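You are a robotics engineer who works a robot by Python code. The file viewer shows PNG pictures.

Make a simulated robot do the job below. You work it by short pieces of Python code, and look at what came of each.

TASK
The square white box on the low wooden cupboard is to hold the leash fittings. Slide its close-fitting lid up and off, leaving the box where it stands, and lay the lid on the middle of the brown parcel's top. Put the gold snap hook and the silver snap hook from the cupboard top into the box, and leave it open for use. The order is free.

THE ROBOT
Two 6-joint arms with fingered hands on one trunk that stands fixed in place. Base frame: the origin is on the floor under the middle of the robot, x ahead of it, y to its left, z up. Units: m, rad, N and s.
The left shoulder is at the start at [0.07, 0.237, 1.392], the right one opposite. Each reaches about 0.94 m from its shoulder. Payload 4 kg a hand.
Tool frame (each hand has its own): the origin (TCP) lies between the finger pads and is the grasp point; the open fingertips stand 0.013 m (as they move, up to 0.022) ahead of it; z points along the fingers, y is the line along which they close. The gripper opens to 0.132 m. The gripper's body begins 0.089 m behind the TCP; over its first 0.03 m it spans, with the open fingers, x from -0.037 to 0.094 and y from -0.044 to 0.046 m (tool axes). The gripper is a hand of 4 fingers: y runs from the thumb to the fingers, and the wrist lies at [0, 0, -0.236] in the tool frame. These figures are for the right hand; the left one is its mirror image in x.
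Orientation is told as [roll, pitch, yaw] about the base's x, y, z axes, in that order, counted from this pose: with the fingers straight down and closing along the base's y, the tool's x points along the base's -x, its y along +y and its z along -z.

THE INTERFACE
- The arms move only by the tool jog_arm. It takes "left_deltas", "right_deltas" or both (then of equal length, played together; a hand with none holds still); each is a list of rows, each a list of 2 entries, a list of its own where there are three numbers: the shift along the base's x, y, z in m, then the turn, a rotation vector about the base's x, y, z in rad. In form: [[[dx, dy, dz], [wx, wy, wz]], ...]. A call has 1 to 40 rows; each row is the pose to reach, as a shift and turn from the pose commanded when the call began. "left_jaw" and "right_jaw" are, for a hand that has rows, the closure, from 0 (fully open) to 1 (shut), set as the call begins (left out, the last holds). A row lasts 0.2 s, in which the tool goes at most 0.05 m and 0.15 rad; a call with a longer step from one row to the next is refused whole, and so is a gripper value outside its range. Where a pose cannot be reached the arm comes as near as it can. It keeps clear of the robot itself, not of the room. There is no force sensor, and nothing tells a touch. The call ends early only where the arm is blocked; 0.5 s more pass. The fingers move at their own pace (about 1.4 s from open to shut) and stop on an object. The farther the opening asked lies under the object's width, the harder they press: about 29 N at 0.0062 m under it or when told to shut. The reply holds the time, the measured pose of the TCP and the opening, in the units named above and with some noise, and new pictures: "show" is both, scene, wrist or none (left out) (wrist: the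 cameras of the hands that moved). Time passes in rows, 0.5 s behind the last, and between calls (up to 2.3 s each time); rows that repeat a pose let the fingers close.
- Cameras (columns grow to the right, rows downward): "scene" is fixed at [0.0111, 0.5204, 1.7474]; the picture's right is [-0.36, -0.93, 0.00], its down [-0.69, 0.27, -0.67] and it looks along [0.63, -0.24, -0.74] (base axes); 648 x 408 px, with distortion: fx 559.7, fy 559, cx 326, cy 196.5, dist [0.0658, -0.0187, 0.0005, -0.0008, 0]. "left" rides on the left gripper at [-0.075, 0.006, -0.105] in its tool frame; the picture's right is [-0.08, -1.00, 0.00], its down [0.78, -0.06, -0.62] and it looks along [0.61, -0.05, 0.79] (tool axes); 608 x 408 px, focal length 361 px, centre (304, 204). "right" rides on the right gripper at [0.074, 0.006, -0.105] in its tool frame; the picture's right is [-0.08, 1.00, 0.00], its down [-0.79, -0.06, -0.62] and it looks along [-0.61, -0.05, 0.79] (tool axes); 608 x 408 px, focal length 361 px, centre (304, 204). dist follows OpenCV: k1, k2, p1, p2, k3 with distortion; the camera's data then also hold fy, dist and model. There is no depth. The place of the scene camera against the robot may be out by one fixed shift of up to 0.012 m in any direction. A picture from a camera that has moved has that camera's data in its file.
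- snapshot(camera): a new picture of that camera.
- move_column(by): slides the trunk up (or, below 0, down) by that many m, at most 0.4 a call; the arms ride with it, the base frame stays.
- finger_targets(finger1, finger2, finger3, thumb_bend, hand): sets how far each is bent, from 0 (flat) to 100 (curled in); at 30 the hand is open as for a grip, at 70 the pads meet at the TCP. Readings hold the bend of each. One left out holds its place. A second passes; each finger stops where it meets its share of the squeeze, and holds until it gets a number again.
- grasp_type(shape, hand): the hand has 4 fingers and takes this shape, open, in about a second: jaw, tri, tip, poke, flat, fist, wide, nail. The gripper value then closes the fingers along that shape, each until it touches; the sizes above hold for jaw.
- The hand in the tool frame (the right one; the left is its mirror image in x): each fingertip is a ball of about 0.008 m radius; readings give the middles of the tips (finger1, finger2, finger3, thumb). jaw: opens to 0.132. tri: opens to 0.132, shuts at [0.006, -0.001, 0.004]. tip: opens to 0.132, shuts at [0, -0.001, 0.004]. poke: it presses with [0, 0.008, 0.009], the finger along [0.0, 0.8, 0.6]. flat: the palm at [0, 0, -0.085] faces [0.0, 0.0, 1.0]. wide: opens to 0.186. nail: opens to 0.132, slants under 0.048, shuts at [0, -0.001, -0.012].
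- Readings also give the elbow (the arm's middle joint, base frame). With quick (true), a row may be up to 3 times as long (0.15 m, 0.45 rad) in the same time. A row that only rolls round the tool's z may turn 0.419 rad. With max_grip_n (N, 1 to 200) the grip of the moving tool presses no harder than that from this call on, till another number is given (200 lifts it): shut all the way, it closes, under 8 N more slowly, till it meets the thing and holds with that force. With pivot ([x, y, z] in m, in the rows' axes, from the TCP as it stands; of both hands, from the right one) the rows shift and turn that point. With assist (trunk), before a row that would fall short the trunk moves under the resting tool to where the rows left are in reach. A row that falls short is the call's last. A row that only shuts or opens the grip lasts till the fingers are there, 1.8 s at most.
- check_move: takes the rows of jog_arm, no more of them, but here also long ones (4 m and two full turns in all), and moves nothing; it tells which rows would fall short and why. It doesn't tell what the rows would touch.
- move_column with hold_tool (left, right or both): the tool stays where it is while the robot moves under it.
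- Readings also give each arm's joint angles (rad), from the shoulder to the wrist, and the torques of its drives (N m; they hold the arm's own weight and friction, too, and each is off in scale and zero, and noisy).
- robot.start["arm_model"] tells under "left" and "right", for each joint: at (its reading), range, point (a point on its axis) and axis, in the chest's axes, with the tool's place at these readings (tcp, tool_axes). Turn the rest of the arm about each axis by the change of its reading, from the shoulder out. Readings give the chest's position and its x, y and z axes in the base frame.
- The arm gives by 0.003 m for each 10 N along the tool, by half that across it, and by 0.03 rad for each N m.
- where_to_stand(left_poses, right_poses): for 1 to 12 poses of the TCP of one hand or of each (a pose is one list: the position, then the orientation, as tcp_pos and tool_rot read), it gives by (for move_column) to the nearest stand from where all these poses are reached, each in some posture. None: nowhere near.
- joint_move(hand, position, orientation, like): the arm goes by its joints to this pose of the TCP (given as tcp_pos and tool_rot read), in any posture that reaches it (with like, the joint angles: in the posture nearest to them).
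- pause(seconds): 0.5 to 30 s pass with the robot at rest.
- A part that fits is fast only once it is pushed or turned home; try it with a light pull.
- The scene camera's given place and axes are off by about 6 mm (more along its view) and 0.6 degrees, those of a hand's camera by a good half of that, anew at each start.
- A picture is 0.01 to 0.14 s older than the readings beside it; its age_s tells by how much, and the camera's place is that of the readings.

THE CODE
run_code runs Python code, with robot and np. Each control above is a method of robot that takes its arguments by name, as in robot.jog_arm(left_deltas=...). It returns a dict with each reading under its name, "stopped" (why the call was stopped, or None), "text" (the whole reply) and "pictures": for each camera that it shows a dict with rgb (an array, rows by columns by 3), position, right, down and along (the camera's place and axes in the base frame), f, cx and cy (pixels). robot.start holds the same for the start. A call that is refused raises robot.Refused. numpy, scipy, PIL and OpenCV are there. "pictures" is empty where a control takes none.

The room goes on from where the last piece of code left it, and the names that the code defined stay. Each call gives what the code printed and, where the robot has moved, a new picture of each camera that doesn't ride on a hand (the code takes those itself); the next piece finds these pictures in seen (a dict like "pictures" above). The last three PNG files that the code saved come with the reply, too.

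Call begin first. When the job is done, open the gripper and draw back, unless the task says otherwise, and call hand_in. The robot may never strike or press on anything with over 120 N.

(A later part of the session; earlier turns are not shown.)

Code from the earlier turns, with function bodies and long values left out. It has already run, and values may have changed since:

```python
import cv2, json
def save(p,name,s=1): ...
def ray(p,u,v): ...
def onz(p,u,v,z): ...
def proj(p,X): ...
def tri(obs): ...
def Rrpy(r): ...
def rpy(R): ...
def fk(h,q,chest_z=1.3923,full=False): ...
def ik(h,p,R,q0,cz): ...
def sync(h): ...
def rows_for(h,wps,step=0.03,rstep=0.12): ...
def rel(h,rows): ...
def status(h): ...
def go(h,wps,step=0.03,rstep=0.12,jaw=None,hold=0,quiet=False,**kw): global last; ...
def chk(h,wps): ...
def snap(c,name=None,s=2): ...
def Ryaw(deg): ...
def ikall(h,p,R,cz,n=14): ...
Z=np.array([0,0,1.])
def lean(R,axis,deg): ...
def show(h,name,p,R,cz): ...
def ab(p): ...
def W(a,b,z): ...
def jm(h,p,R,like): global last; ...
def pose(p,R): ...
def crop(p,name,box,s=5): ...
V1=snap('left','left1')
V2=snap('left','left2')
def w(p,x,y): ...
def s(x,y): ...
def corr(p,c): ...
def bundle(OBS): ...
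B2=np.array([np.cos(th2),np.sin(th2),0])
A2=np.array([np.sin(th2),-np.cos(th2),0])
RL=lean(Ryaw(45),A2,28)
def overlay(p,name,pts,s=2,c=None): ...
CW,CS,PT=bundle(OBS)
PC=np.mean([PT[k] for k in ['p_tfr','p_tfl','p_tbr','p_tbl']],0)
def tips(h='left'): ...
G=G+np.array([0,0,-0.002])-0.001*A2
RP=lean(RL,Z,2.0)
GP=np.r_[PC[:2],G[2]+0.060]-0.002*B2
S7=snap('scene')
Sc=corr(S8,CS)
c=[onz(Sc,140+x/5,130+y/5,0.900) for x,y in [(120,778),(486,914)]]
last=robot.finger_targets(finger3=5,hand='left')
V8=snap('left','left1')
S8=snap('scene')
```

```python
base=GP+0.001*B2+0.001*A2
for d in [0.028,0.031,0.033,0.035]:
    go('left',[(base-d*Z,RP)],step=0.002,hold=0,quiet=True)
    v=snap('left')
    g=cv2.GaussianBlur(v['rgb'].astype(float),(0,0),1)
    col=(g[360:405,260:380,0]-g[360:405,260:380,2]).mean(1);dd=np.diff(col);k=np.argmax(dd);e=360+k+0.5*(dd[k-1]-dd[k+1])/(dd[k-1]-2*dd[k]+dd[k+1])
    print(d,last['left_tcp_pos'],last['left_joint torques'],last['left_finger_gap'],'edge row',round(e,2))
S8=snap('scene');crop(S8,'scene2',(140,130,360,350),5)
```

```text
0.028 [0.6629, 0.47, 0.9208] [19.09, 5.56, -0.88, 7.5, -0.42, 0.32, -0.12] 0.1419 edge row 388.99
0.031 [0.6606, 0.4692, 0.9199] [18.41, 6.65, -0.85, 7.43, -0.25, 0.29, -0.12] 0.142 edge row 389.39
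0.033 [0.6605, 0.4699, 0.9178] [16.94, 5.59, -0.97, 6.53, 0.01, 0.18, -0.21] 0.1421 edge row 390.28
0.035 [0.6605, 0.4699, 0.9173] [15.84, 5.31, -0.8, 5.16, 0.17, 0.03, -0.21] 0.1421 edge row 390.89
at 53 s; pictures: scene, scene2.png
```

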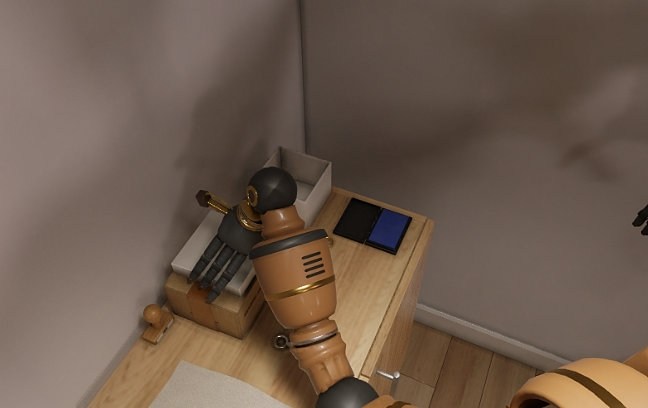

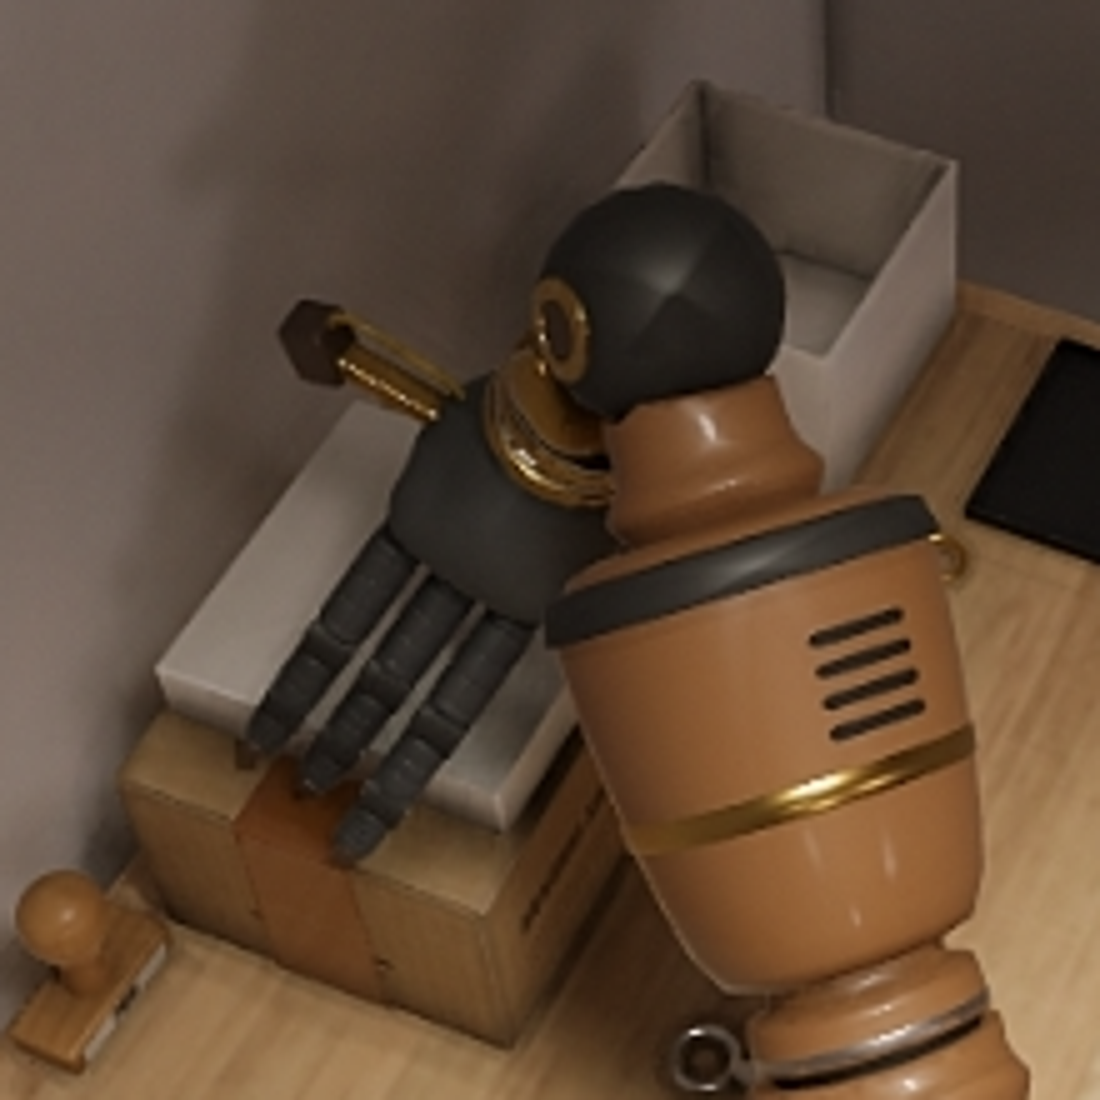

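```python
go('left',[(base-0.0335*Z,RP)],jaw=0.0,hold=5)
print(last['left_fingertips'],last['left_bend'])
up=base+0.035*Z
print(ik('left',up,RP,last['left_joint angles'],1.193))
go('left',[(base+0.01*Z,RP)],step=0.008)
last=robot.move_column(by=0.07);sync('left');sync('right');status('left')
V9=snap('left');overlay(V9,'left1',list(PT.values()))
S9=snap('scene');crop(S9,'scene2',(140,130,360,350),5)
```

```text
left pos [0.6618, 0.4697, 0.916] rot [0.005, -0.486, 0.813] gap 0.1859 err [ 0.0011 -0.0003  0.0005] q [0.644, 0.396, 0.0, 1.557, 0.03, -1.838, 2.218] chest 1.1926 t 54.1
[[-0.0221, 0.1024, -0.0133], [0.0007, 0.1017, -0.0129], [0.0228, 0.1019, -0.013], [-0.0001, -0.1026, -0.0177]] [2.0, 2.0, 2.0, 0.0]
(array([ 0.7595,  0.4045,  0.    ,  1.5792,  0.0252, -1.9648,  2.1804]), np.float64(5.122657175203852e-13))
left pos [0.6619, 0.4706, 0.9591] rot [0.005, -0.486, 0.813] gap 0.1858 err [0.0012 0.0006 0.0001] q [0.716, 0.403, 0.0, 1.576, 0.028, -1.923, 2.192] chest 1.1926 t 55.6
left pos [0.6609, 0.4689, 1.0283] rot [0.005, -0.484, 0.813] gap 0.1858 err [0. 0. 0.] q [0.719, 0.401, 0.0, 1.574, 0.028, -1.925, 2.19] chest 1.2618 t 57.0
at 57 s; pictures: scene, left1.png, scene2.png
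```

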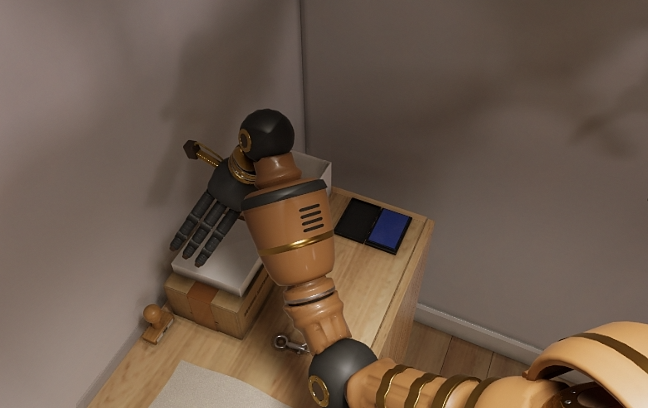

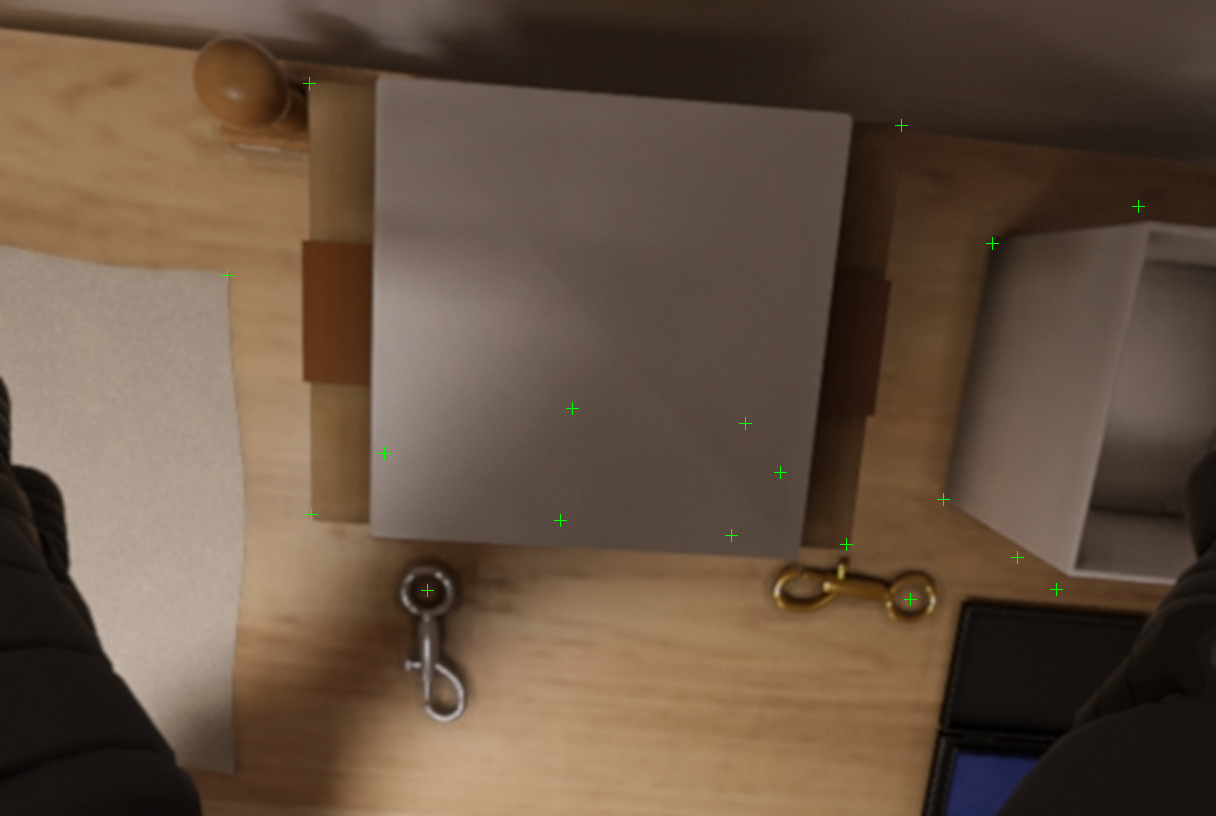

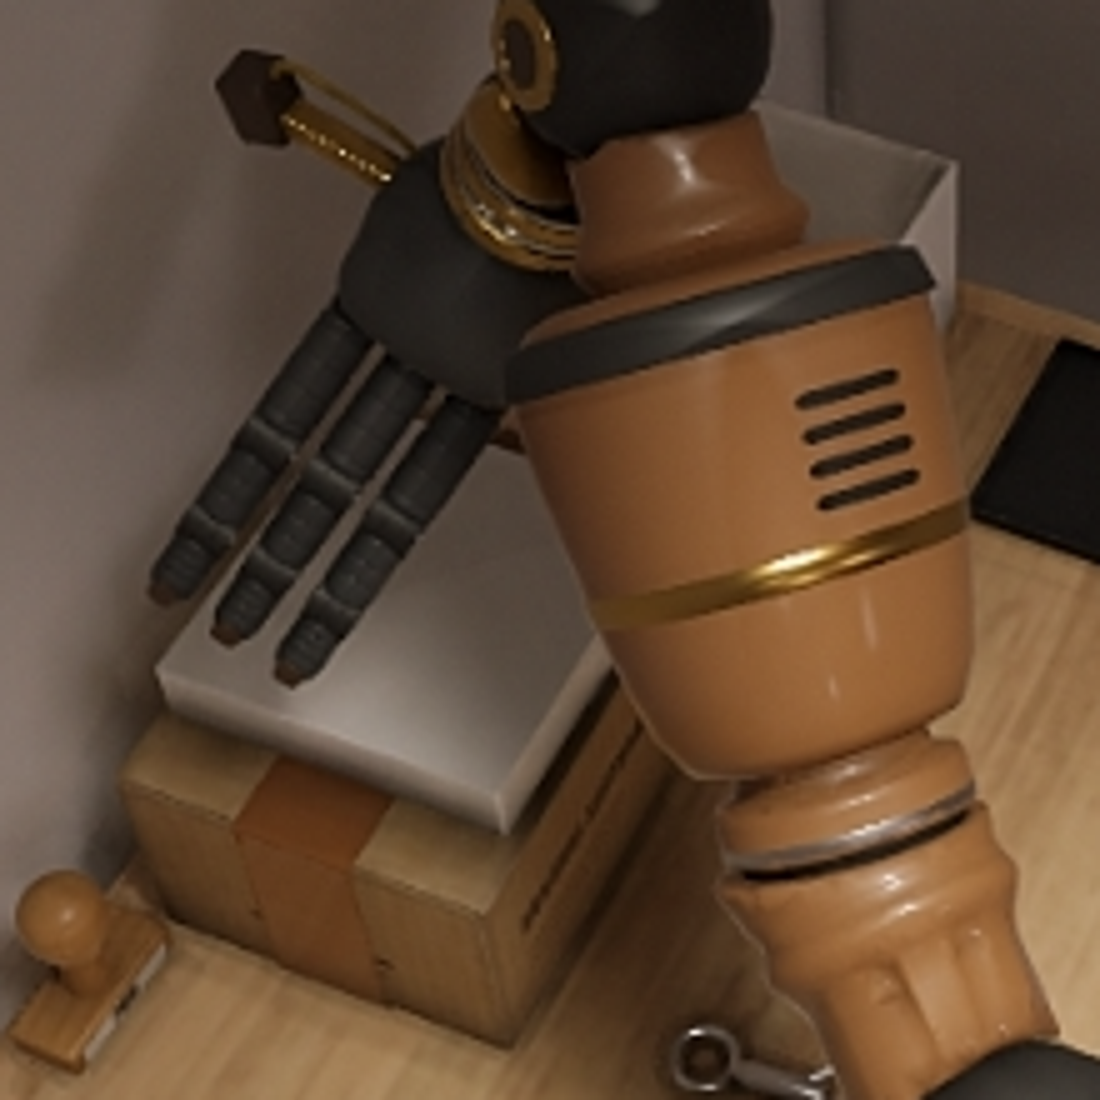

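```python
Vc=corr(V9,CW)
c=np.array([onz(Vc,x/2,y/2,0.9295) for x,y in [(378,77),(853,114),(798,558),(370,536)]])
print('lid',[ab(x) for x in c],'centre',ab(c.mean(0)),'parcel',ab(PC))
c=np.array([onz(Vc,x/2,y/2,0.901) for x,y in [(310,83),(901,125),(850,548),(311,521)]]);print('parcel now',ab(c.mean(0)))
for n,(x,y) in dict(s_ring=(428,591),s_barrel_top=(429,620),s_barrel_bot=(429,672),s_end=(445,722),g_ring=(911,597),g_b1=(888,591),g_b2=(826,584),g_end=(772,590)).items():
    print(n,ab(onz(Vc,x/2,y/2,0.807)))
last=robot.move_column(by=0.10,hold_tool='left');sync('right');status('left')
wps=[(W(0.06,0.66,1.0),lean(Ryaw(45),A2,25)),(W(0.04,0.625,0.93),lean(Ryaw(45),A2,5))]
chk('left',wps)
```

```text
lid [array([0.034 , 0.8693, 0.9295]), array([0.1724, 0.8791, 0.9295]), array([0.1813, 0.7413, 0.9295]), array([0.0431, 0.731 , 0.9295])] centre [0.1077 0.8052 0.9295] parcel [0.1059 0.8047 0.8984]
parcel now [0.1065 0.8041 0.901 ]
s_ring [0.0418 0.6569 0.807 ]
s_barrel_top [0.0438 0.6414 0.807 ]
s_barrel_bot [0.0465 0.6129 0.807 ]
s_end [0.0575 0.5858 0.807 ]
g_ring [0.2868 0.6848 0.807 ]
g_b1 [0.2743 0.6865 0.807 ]
g_b2 [0.2418 0.6862 0.807 ]
g_end [0.2148 0.6795 0.807 ]
left pos [0.6606, 0.4694, 1.0282] rot [0.005, -0.486, 0.813] gap 0.1858 err [-0.0003  0.0005 -0.0001] q [0.564, 0.382, 0.0, 1.513, 0.023, -1.719, 2.246] chest 1.3609 t 59.2
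every row is in reach
left fingertips at the last pose, as now bent (base frame): [[0.427, 0.485, 0.945], [0.411, 0.469, 0.943], [0.395, 0.453, 0.941], [0.557, 0.325, 0.948]]
at 59 s; pictures: scene
```

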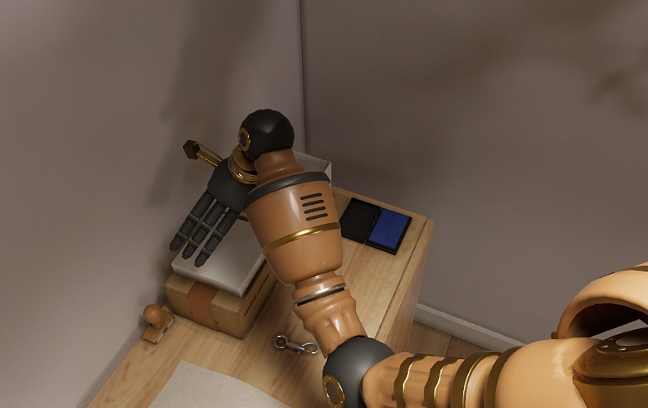

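```python
th3=np.radians(49);B3=np.array([np.cos(th3),np.sin(th3),0]);A3=np.array([np.sin(th3),-np.cos(th3),0])
RS=lean(Ryaw(49),A3,8)
go('left',[(W(0.06,0.66,1.0),lean(Ryaw(45),A2,25)),(W(0.045,0.625,0.92),RS)],step=0.025)
last=robot.grasp_type(shape='nail',hand='left');print(last['left_fingertips'],last['left_bend'],last['left_finger_gap'])
go('left',[(None,None)],jaw=0.8,hold=7)
print(last['left_fingertips'],last['left_bend'],last['left_finger_gap'])
V10=snap('left');overlay(V10,'left1',list(PT.values())+list(tips()))
S10=snap('scene');crop(S10,'scene2',(200,200,400,400),5)
```

```text
left pos [0.4887, 0.3943, 0.9218] rot [-0.005, -0.142, 0.859] gap 0.1858 err [0.0009 0.001  0.0018] q [0.126, 0.485, 0.0, 1.873, 0.401, -1.88, 2.538] chest 1.3609 t 61.8
[[-0.0234, 0.1035, -0.0128], [0.0003, 0.0759, 0.0046], [0.023, 0.1015, -0.0116], [0.0003, -0.0777, 0.0022]] [0.0, 29.0, 3.0, 23.0] 0.1317
left pos [0.4889, 0.3939, 0.9225] rot [-0.005, -0.144, 0.859] gap 0.0256 err [0.0011 0.0006 0.0025] q [0.126, 0.485, 0.0, 1.874, 0.401, -1.88, 2.538] chest 1.3609 t 66.2
[[-0.0227, 0.1014, -0.0115], [-0.0005, 0.0209, -0.0115], [0.0236, 0.1014, -0.0111], [-0.0003, -0.0232, -0.0122]] [2.0, 67.0, 2.0, 51.0] 0.0256
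at 66 s; pictures: scene, left1.png, scene2.png
```

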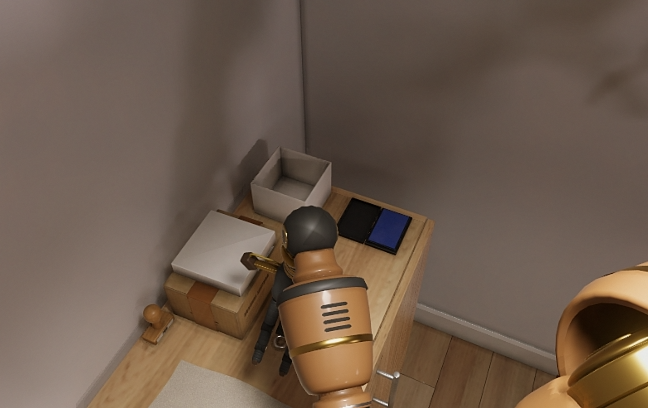

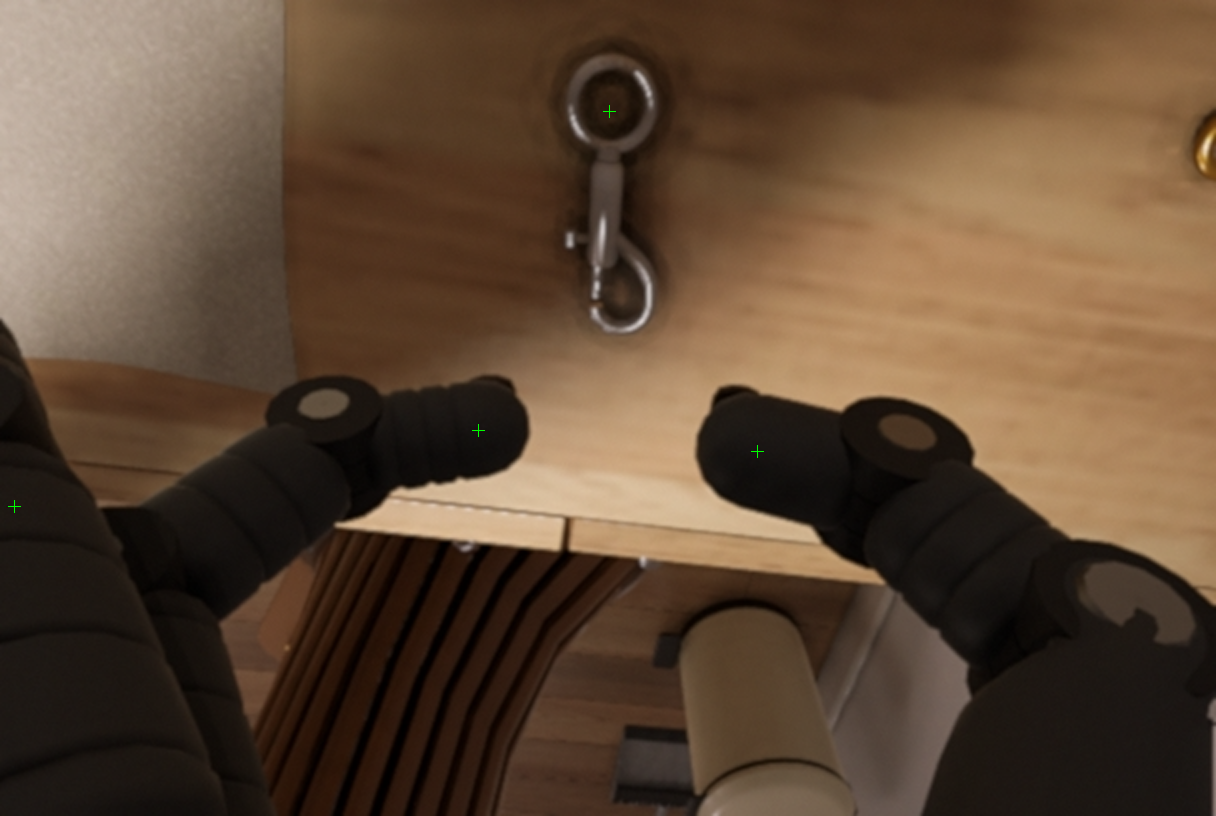

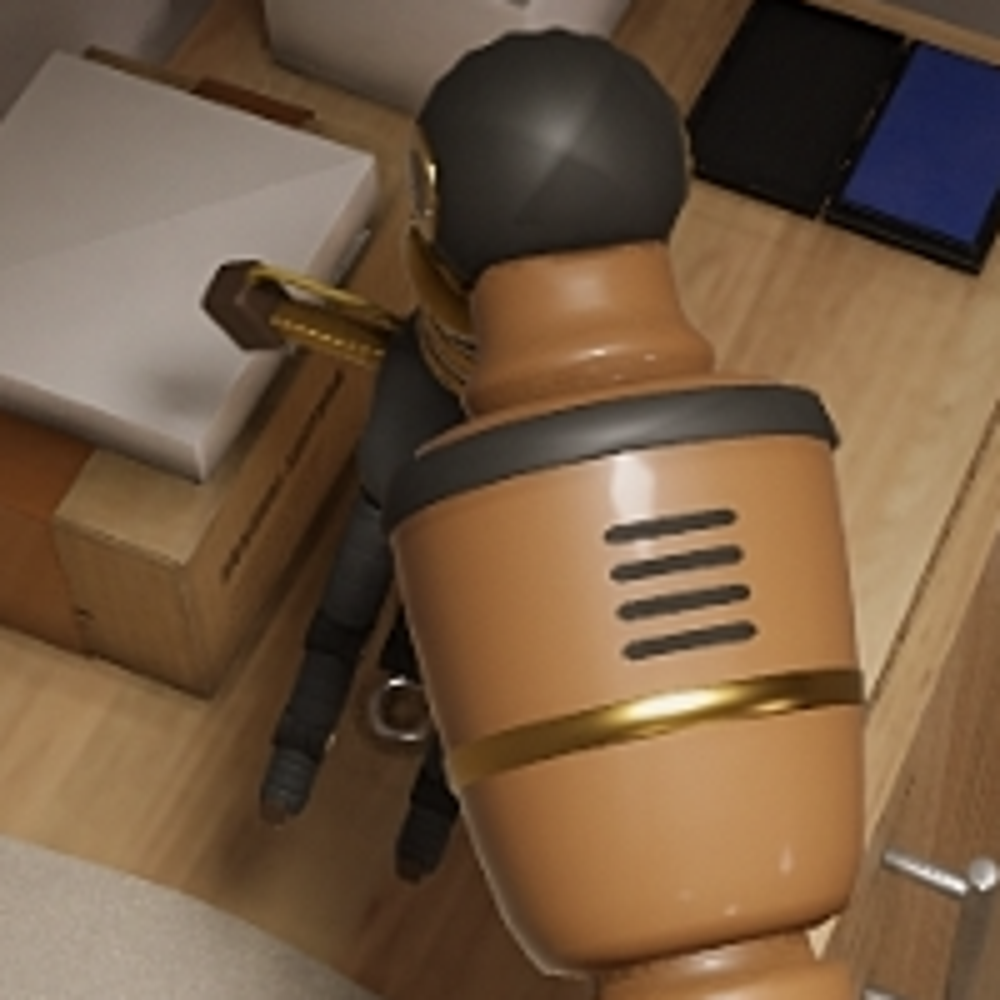

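```python
def ft(**k):
    global last
    last=robot.finger_targets(hand='left',**k);print(k,last['left_fingertips'],last['left_bend'],last['left_finger_gap'])
ft(finger1=45,finger3=45)
ft(finger1=60,finger3=60)
snap('left','left1')
ft(finger1=100,finger3=100)
snap('left','left2')
ft(finger2=72,thumb_bend=58)
ft(finger2=80,thumb_bend=70)
snap('left','left3')
```

```text
{'finger1': 45, 'finger3': 45} [[-0.0224, 0.0842, 0.0005], [-0.0005, 0.0209, -0.0115], [0.0225, 0.0845, 0.0014], [-0.0003, -0.0232, -0.0122]] [20.0, 67.0, 20.0, 51.0] 0.0948
{'finger1': 60, 'finger3': 60} [[-0.0234, 0.0582, 0.011], [-0.0005, 0.0209, -0.0115], [0.0236, 0.0595, 0.0105], [-0.0004, -0.023, -0.0108]] [38.0, 67.0, 38.0, 46.0] 0.0725
{'finger1': 100, 'finger3': 100} [[-0.0235, 0.0312, 0.0133], [-0.0005, 0.0209, -0.0115], [0.0229, 0.0308, 0.011], [-0.0003, -0.0227, -0.0115]] [54.0, 67.0, 54.0, 45.0] 0.0494
{'finger2': 72, 'thumb_bend': 58} [[-0.0235, 0.0008, 0.0048], [-0.0002, 0.0123, -0.0075], [0.023, 0.001, 0.0023], [0.0004, -0.0217, -0.0018]] [73.0, 72.0, 73.0, 57.0] 0.0182
{'finger2': 80, 'thumb_bend': 70} [[-0.0231, -0.0154, -0.0058], [0.0004, 0.0014, -0.0043], [0.0229, -0.0155, -0.009], [0.0006, -0.0125, 0.0049]] [81.0, 75.0, 83.0, 70.0] 0.0107
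at 73 s; pictures: scene, left1.png, left2.png, left3.png
```

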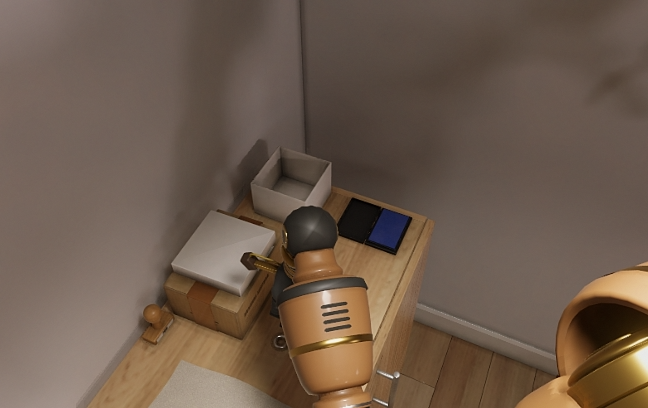

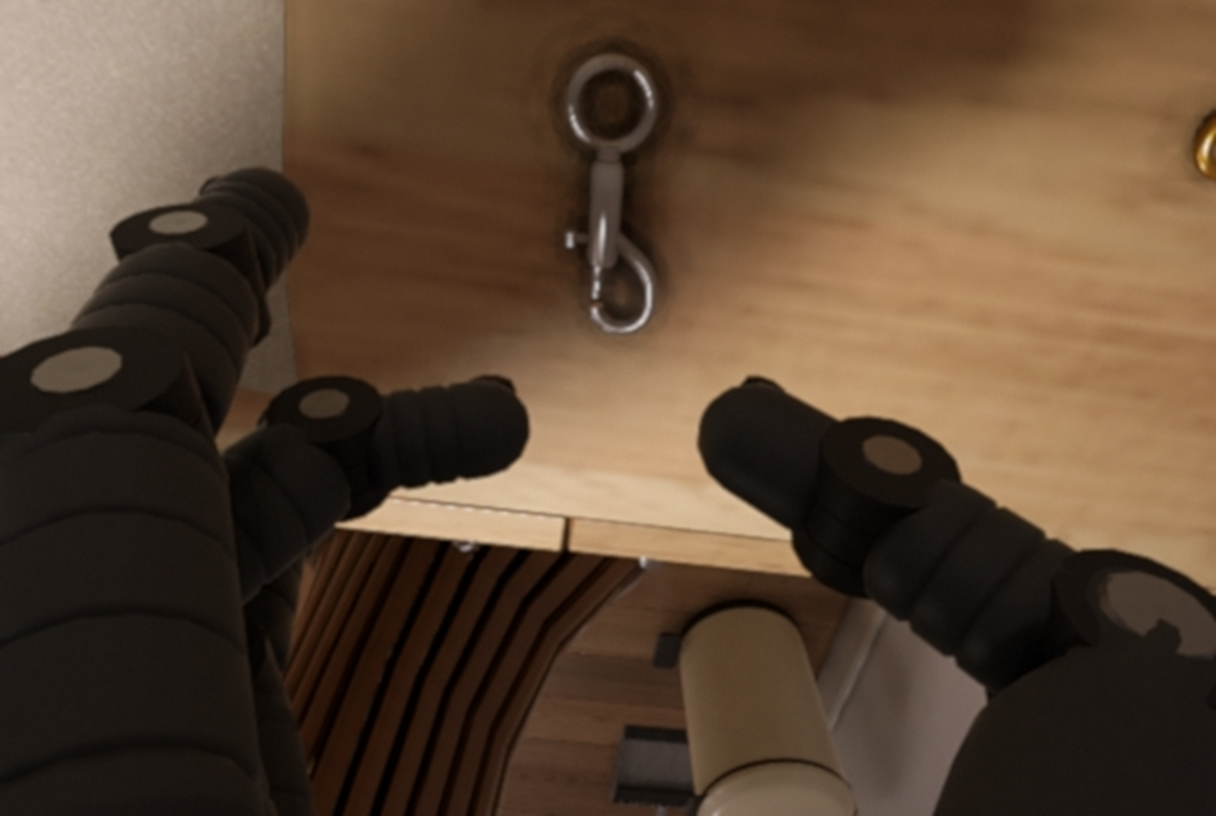

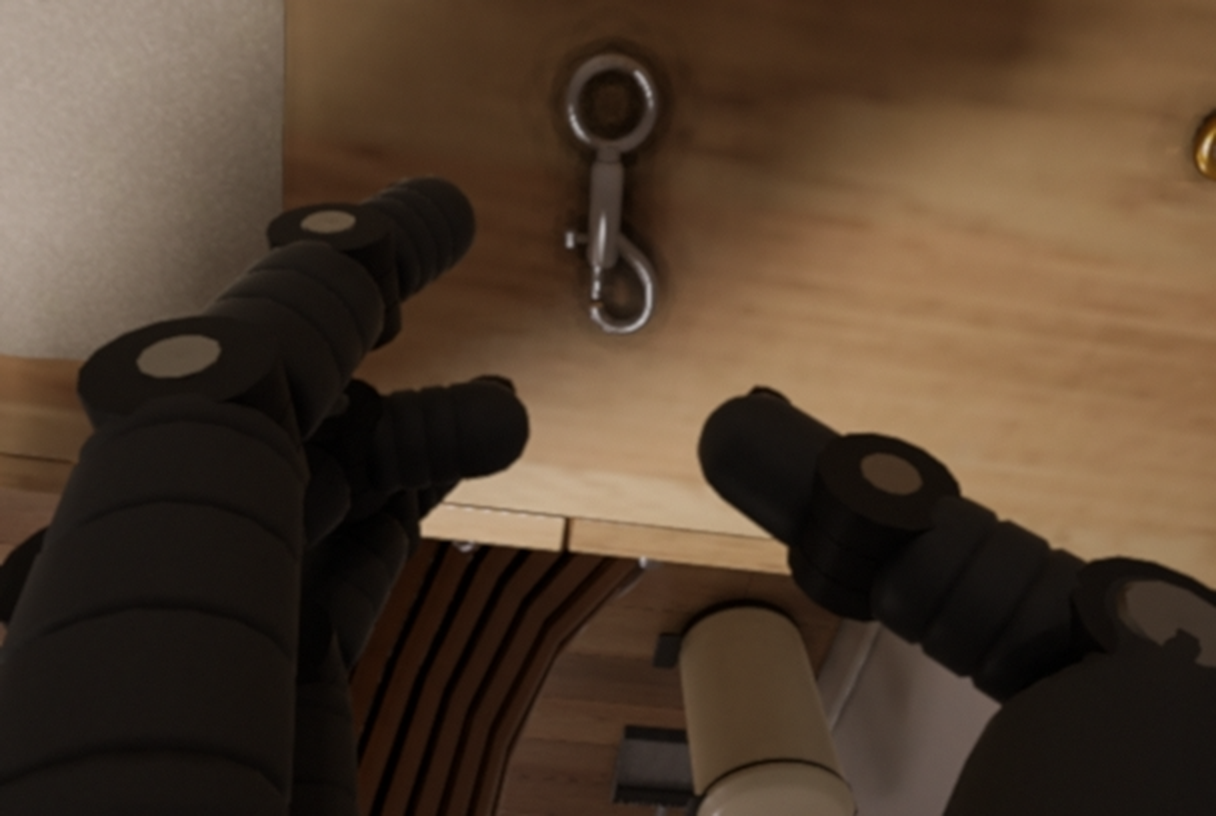

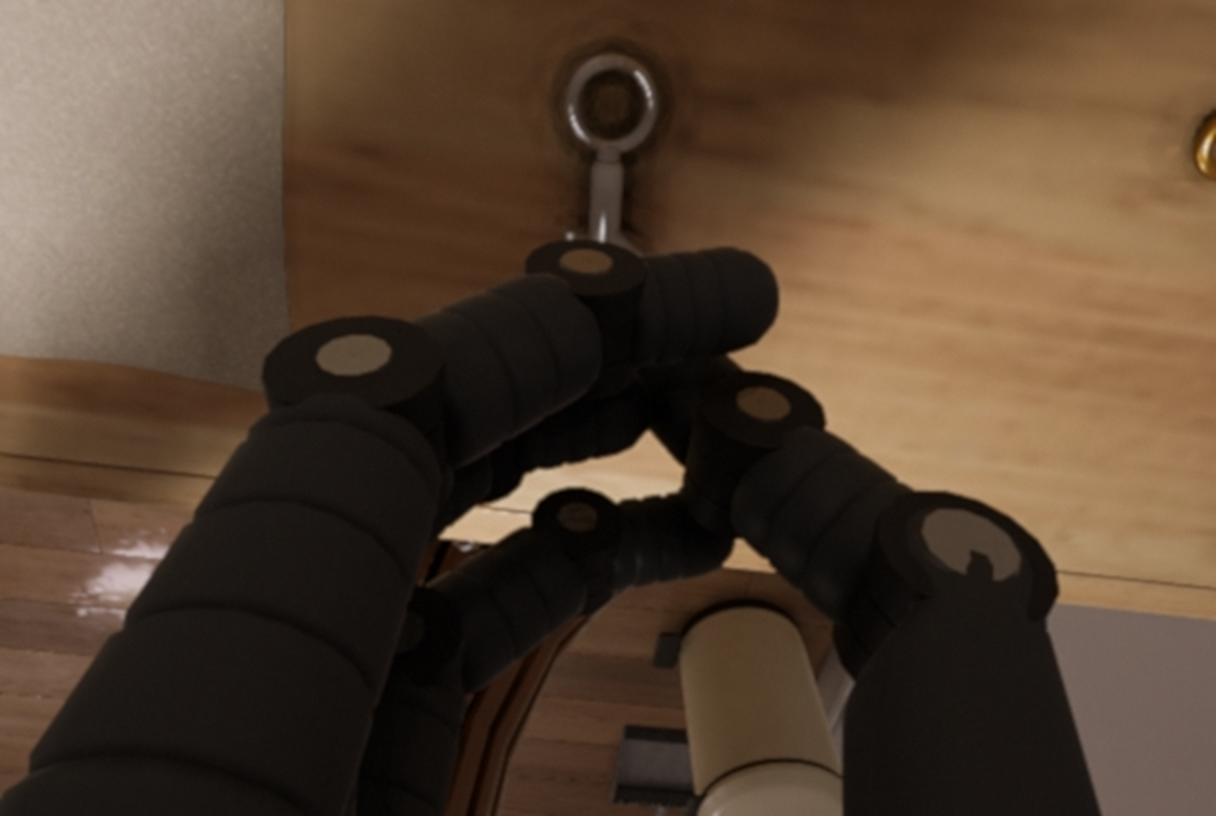

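```python
last=robot.grasp_type(shape='jaw',hand='left');print(last['left_fingertips'],last['left_bend'],last['left_finger_gap'])
for j in [0.6,0.72,0.8,0.87,0.93]:
    go('left',[(None,None)],jaw=j,hold=1,quiet=True)
    print(j,last['left_fingertips'],last['left_bend'],last['left_finger_gap'],last['time_s'])
    if j==0.72: snap('left','left1')
snap('left','left2')
S10=snap('scene');crop(S10,'scene2',(200,200,400,400),5)
```

```text
[[-0.0227, 0.0629, 0.0092], [0.0001, 0.0657, 0.0081], [0.0233, 0.0698, 0.0073], [0.0001, -0.0696, 0.0059]] [36.0, 34.0, 32.0, 33.0] 0.1305
0.6 [[-0.0227, 0.0328, 0.0047], [0.0005, 0.0339, 0.0053], [0.0233, 0.0342, 0.0051], [0.0004, -0.0359, 0.0046]] [55.0, 54.0, 54.0, 54.0] 0.0522 75.8
0.72 [[-0.0221, 0.0257, 0.0049], [0.0, 0.0254, 0.0064], [0.0222, 0.0274, 0.0052], [0.0001, -0.0288, 0.0041]] [59.0, 59.0, 59.0, 59.0] 0.0357 77.1
0.8 [[-0.0229, 0.0208, 0.0045], [-0.0006, 0.0208, 0.0048], [0.023, 0.0211, 0.0047], [-0.0003, -0.0222, 0.0038]] [62.0, 62.0, 62.0, 62.0] 0.0264 78.3
0.87 [[-0.0225, 0.0169, 0.0054], [0.0005, 0.016, 0.0053], [0.023, 0.0171, 0.0057], [-0.0006, -0.0163, 0.0032]] [65.0, 65.0, 65.0, 65.0] 0.0172 79.5
0.93 [[-0.0229, 0.0105, 0.0043], [0.0002, 0.0121, 0.0037], [0.0228, 0.0116, 0.0044], [0.0006, -0.0099, 0.0017]] [69.0, 68.0, 69.0, 68.0] 0.01 80.8
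at 81 s; pictures: scene, left1.png, left2.png, scene2.png
```

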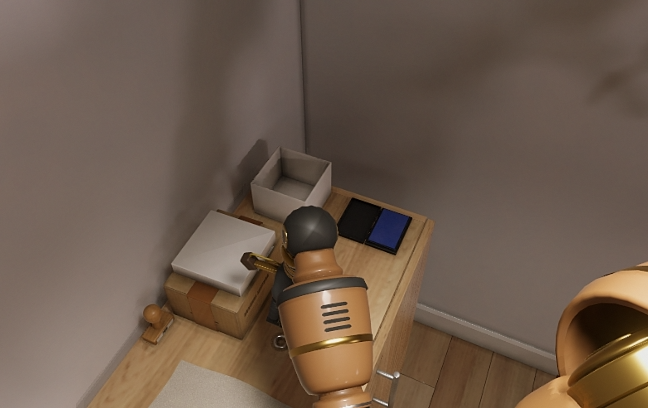

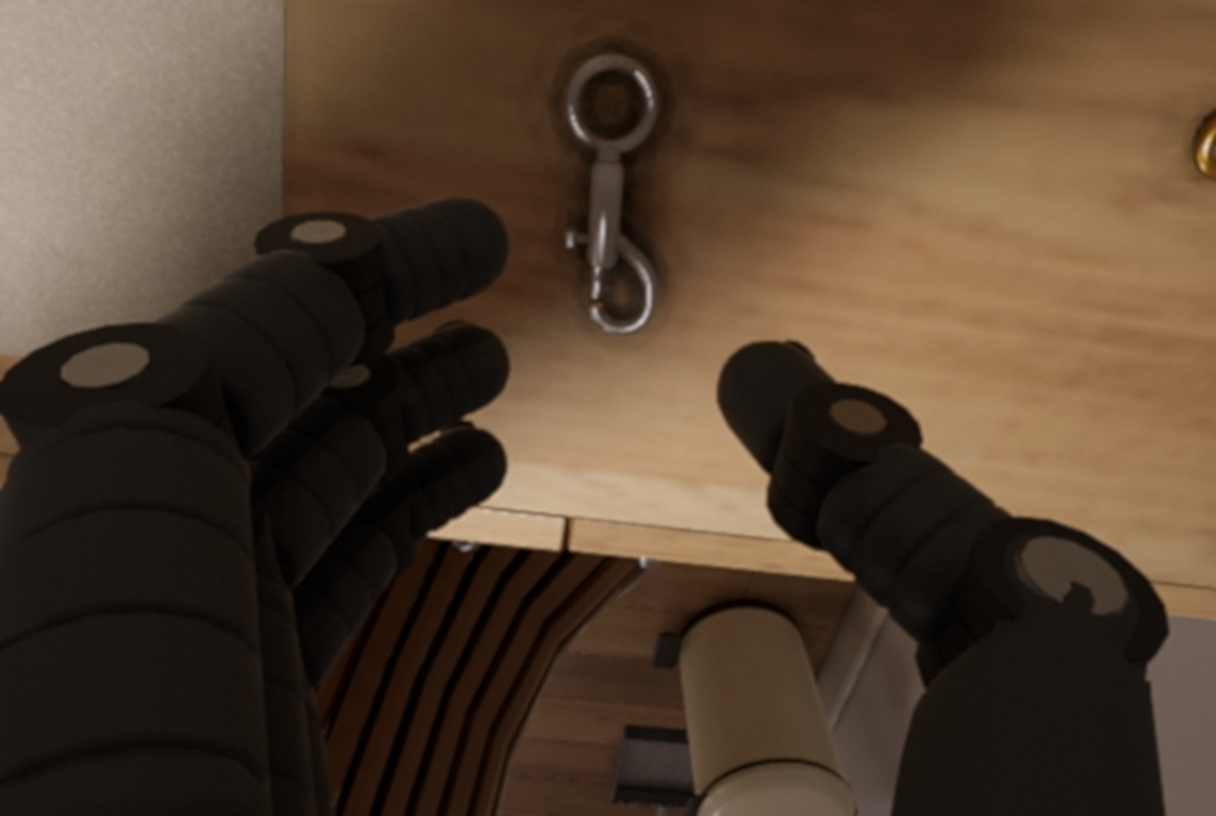

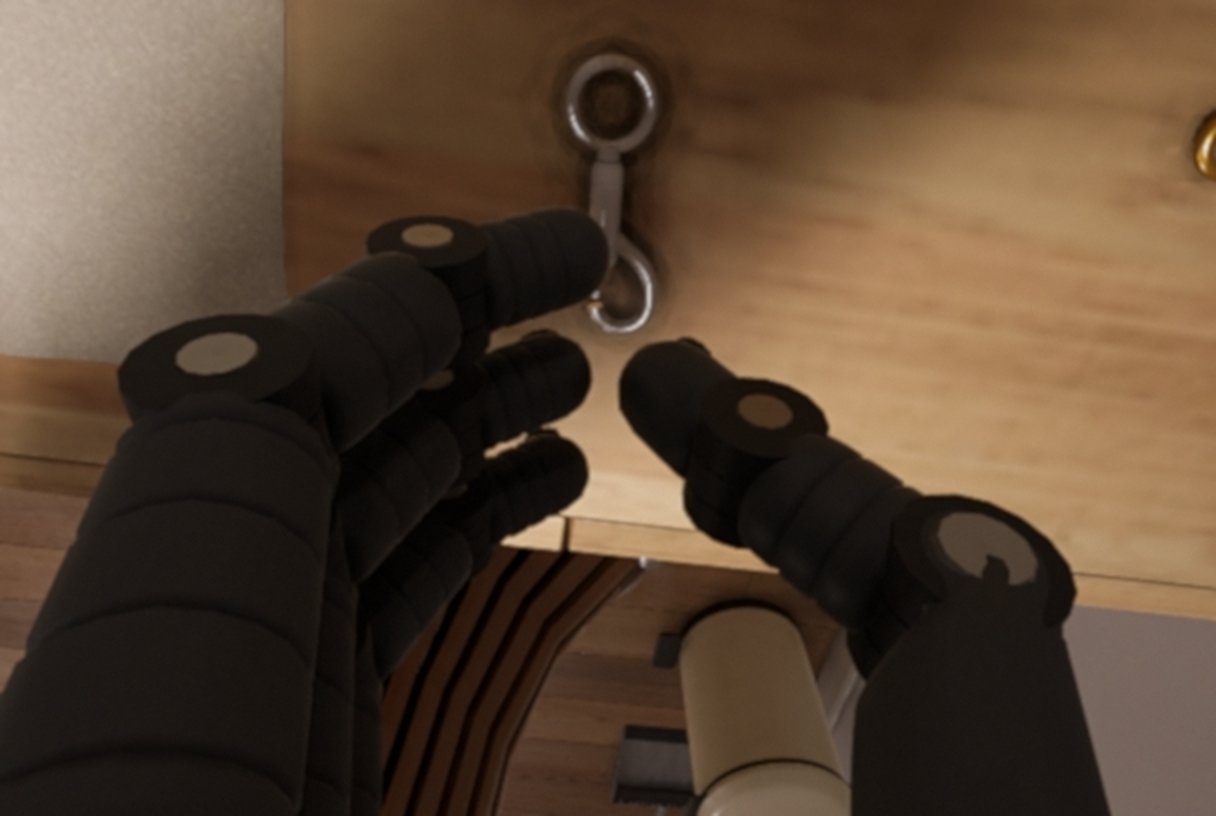

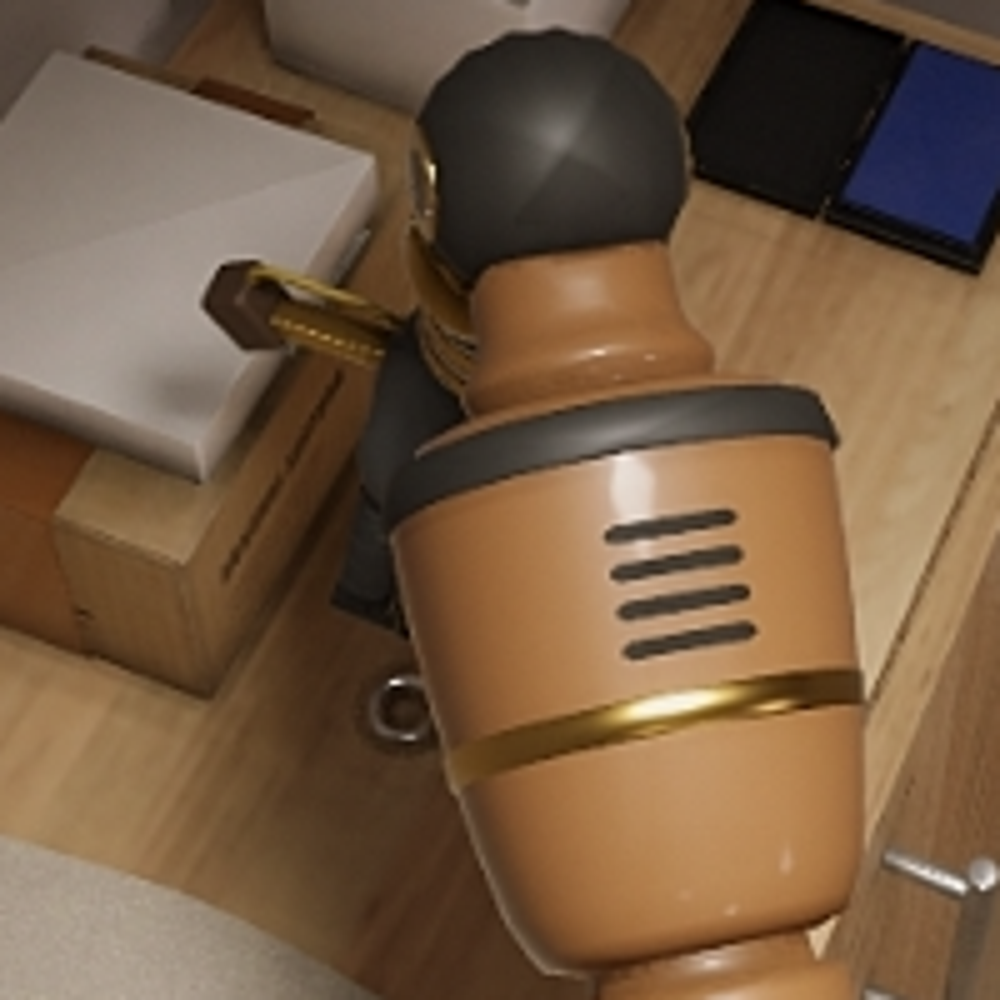

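```python
C=lambda p: corr(p,CS if 'dist' in p else CW)
X,e=tri([(C(V10),612/2,104/2),(C(V9),428/2,591/2),(C(V2),659/2,188/2),(C(V1),1087/2,104/2)]);print(ab(X),e)
for n,(x,y) in dict(ring=(612,104),b1=(607,160),b2=(603,265),knob=(570,239),loop=(653,292),end=(620,333)).items(): print(n,ab(onz(C(V10),x/2,y/2,X[2])))
RS=Ryaw(229)
wps=[(W(0.045,0.62,0.90),lean(Ryaw(-41),A3,6)),(W(0.045,0.627,0.87),RS)]
q=np.array(last['left_joint angles'])
for p,R in wps:
    q,e=ik('left',p,R,q,1.361);print(q.round(2),e)
go('left',wps,jaw=0.68,step=0.02,rstep=0.14)
V11=snap('left');overlay(V11,'left1',list(PT.values())+list(tips()))
```

```text
[0.041  0.657  0.8049] [0.0015, 0.0011, 0.0005, 0.0009]
ring [0.0411 0.6585 0.8049]
b1 [0.0426 0.6429 0.8049]
b2 [0.0473 0.6106 0.8049]
knob [0.0355 0.6171 0.8049]
loop [0.0652 0.6045 0.8049]
end [0.0573 0.5882 0.8049]
[ 0.11  0.46  0.    1.83  0.4  -1.85  0.95] 9.650795480724846e-11
[ 0.16  0.46  0.    1.67  0.47 -1.82 -0.67] 2.507727482594896e-15
left pos [0.49, 0.3955, 0.871] rot [-0.004, -0.003, -2.279] gap 0.0408 err [0.0008 0.0008 0.001 ] q [0.162, 0.464, 0.0, 1.672, 0.475, -1.829, -0.661] chest 1.3609 t 86.1
at 86 s; pictures: scene, left1.png
```

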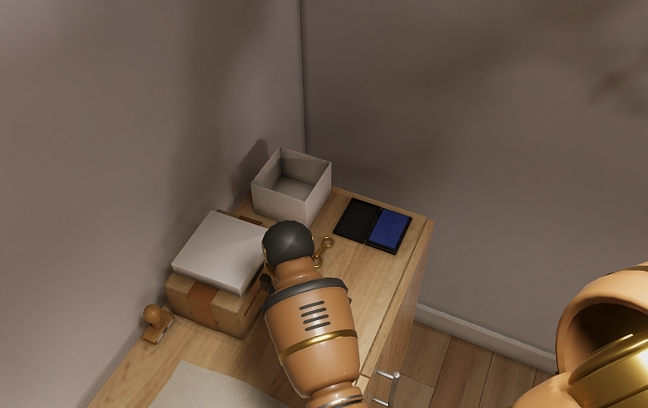

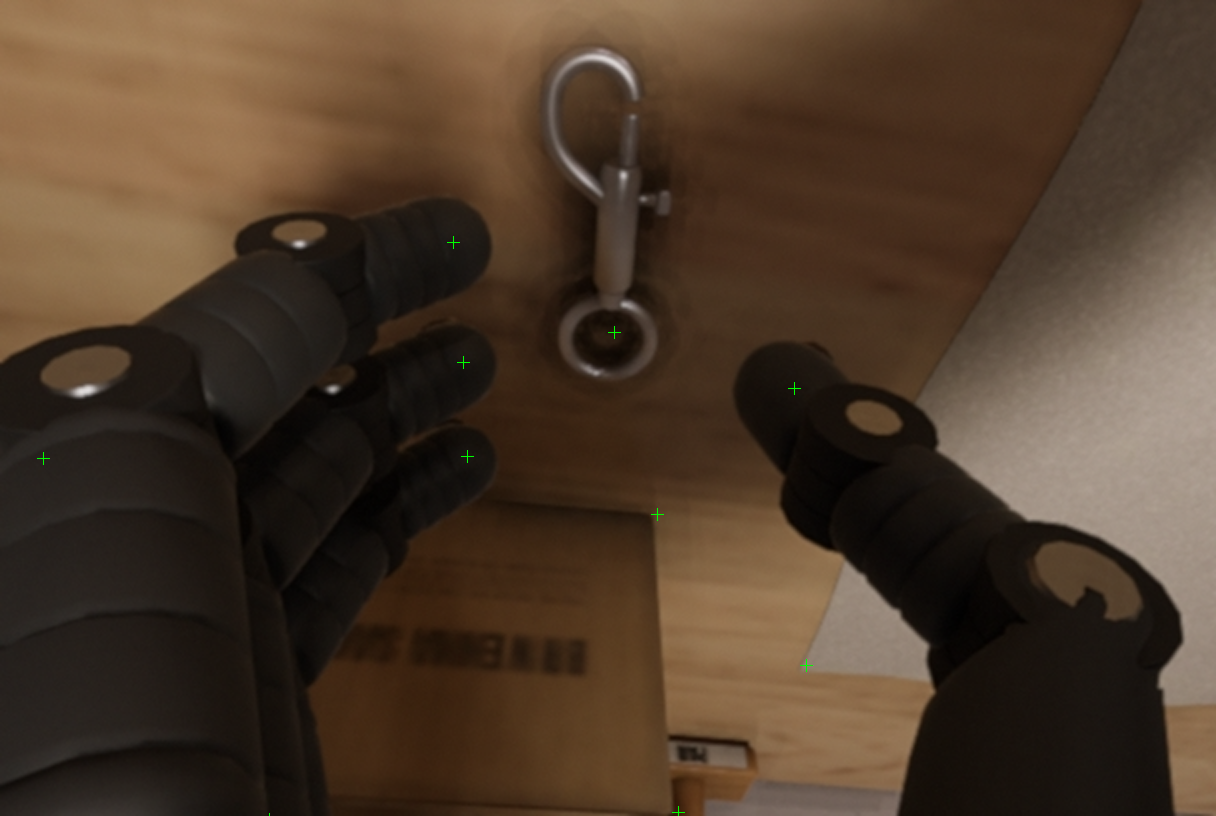

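```python
b1,e1=tri([(C(V10),607/2,160/2),(C(V11),613/2,297/2)]);b2,e2=tri([(C(V10),603/2,265/2),(C(V11),621/2,167/2)]);rg_,e3=tri([(C(V10),612/2,104/2),(C(V11),607/2,338/2)])
print(ab(b1),ab(b2),ab(rg_),e1,e2,e3,np.degrees(np.arctan2(*(b1-b2)[[1,0]])))
HS=(b1+b2)/2+0.002*B3+0.002*A3
RS=Ryaw(230)
def descend(xy,R,zs,thr=1.5):
    ref=None
    for z in zs:
        go('left',[(np.r_[xy[:2],z],R)],step=0.004,quiet=True)
        t=np.array(last['left_joint torques']);dz=last['left_tcp_pos'][2]-z
        print(round(z,4),'dz %.4f'%dz,t,[f[2] for f in last['left_fingertips']])
        if ref is None: ref=t
        elif (ref[0]-t[0])+(ref[3]-t[3])>thr*1.6: print('touch');return z
    return None
go('left',[(np.r_[HS[:2],0.83],RS)],step=0.01)
zt=descend(HS,RS,[0.824,0.821,0.819,0.817,0.8155,0.814,0.8125,0.811])
V12=snap('left');overlay(V12,'left1',list(tips())+[b1,b2])
```

```text
[0.0429 0.6437 0.809 ] [0.0476 0.6114 0.807 ] [0.0417 0.6586 0.8049] [0.0006, 0.0006] [0.0004, 0.0004] [0.0006, 0.0006] 51.12084132885227
left pos [0.4926, 0.3954, 0.8321] rot [-0.006, -0.007, -2.267] gap 0.0408 err [-0.      0.0003  0.0021] q [0.157, 0.422, 0.0, 1.571, 0.424, -1.735, -0.696] chest 1.3609 t 87.6
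0.824 dz 0.0015 [11.93  7.29 -0.78  8.01  0.01  0.06 -0.1 ] [0.0055, 0.0057, 0.0065, 0.0042]
0.821 dz 0.0000 [11.73  7.43 -0.85  7.94 -0.01  0.07 -0.15] [0.0055, 0.0057, 0.0065, 0.0042]
0.819 dz 0.0014 [12.6   7.02 -0.97  7.58 -0.03  0.03 -0.12] [0.0055, 0.0057, 0.0065, 0.0042]
0.817 dz 0.0004 [12.47  7.2  -0.94  7.67  0.    0.1  -0.15] [0.0055, 0.0057, 0.0065, 0.0042]
0.8155 dz 0.0015 [12.42  7.08 -0.77  7.4   0.    0.02 -0.14] [0.0055, 0.0057, 0.0065, 0.0042]
0.814 dz 0.0005 [12.22  7.17 -0.82  7.78  0.04  0.01 -0.09] [0.0055, 0.0057, 0.0065, 0.0042]
0.8125 dz 0.0018 [10.14  7.62 -0.91  7.11  0.13 -0.18 -0.09] [0.0055, 0.0052, 0.0041, 0.0042]
touch
at 92 s; pictures: scene, left1.png
```

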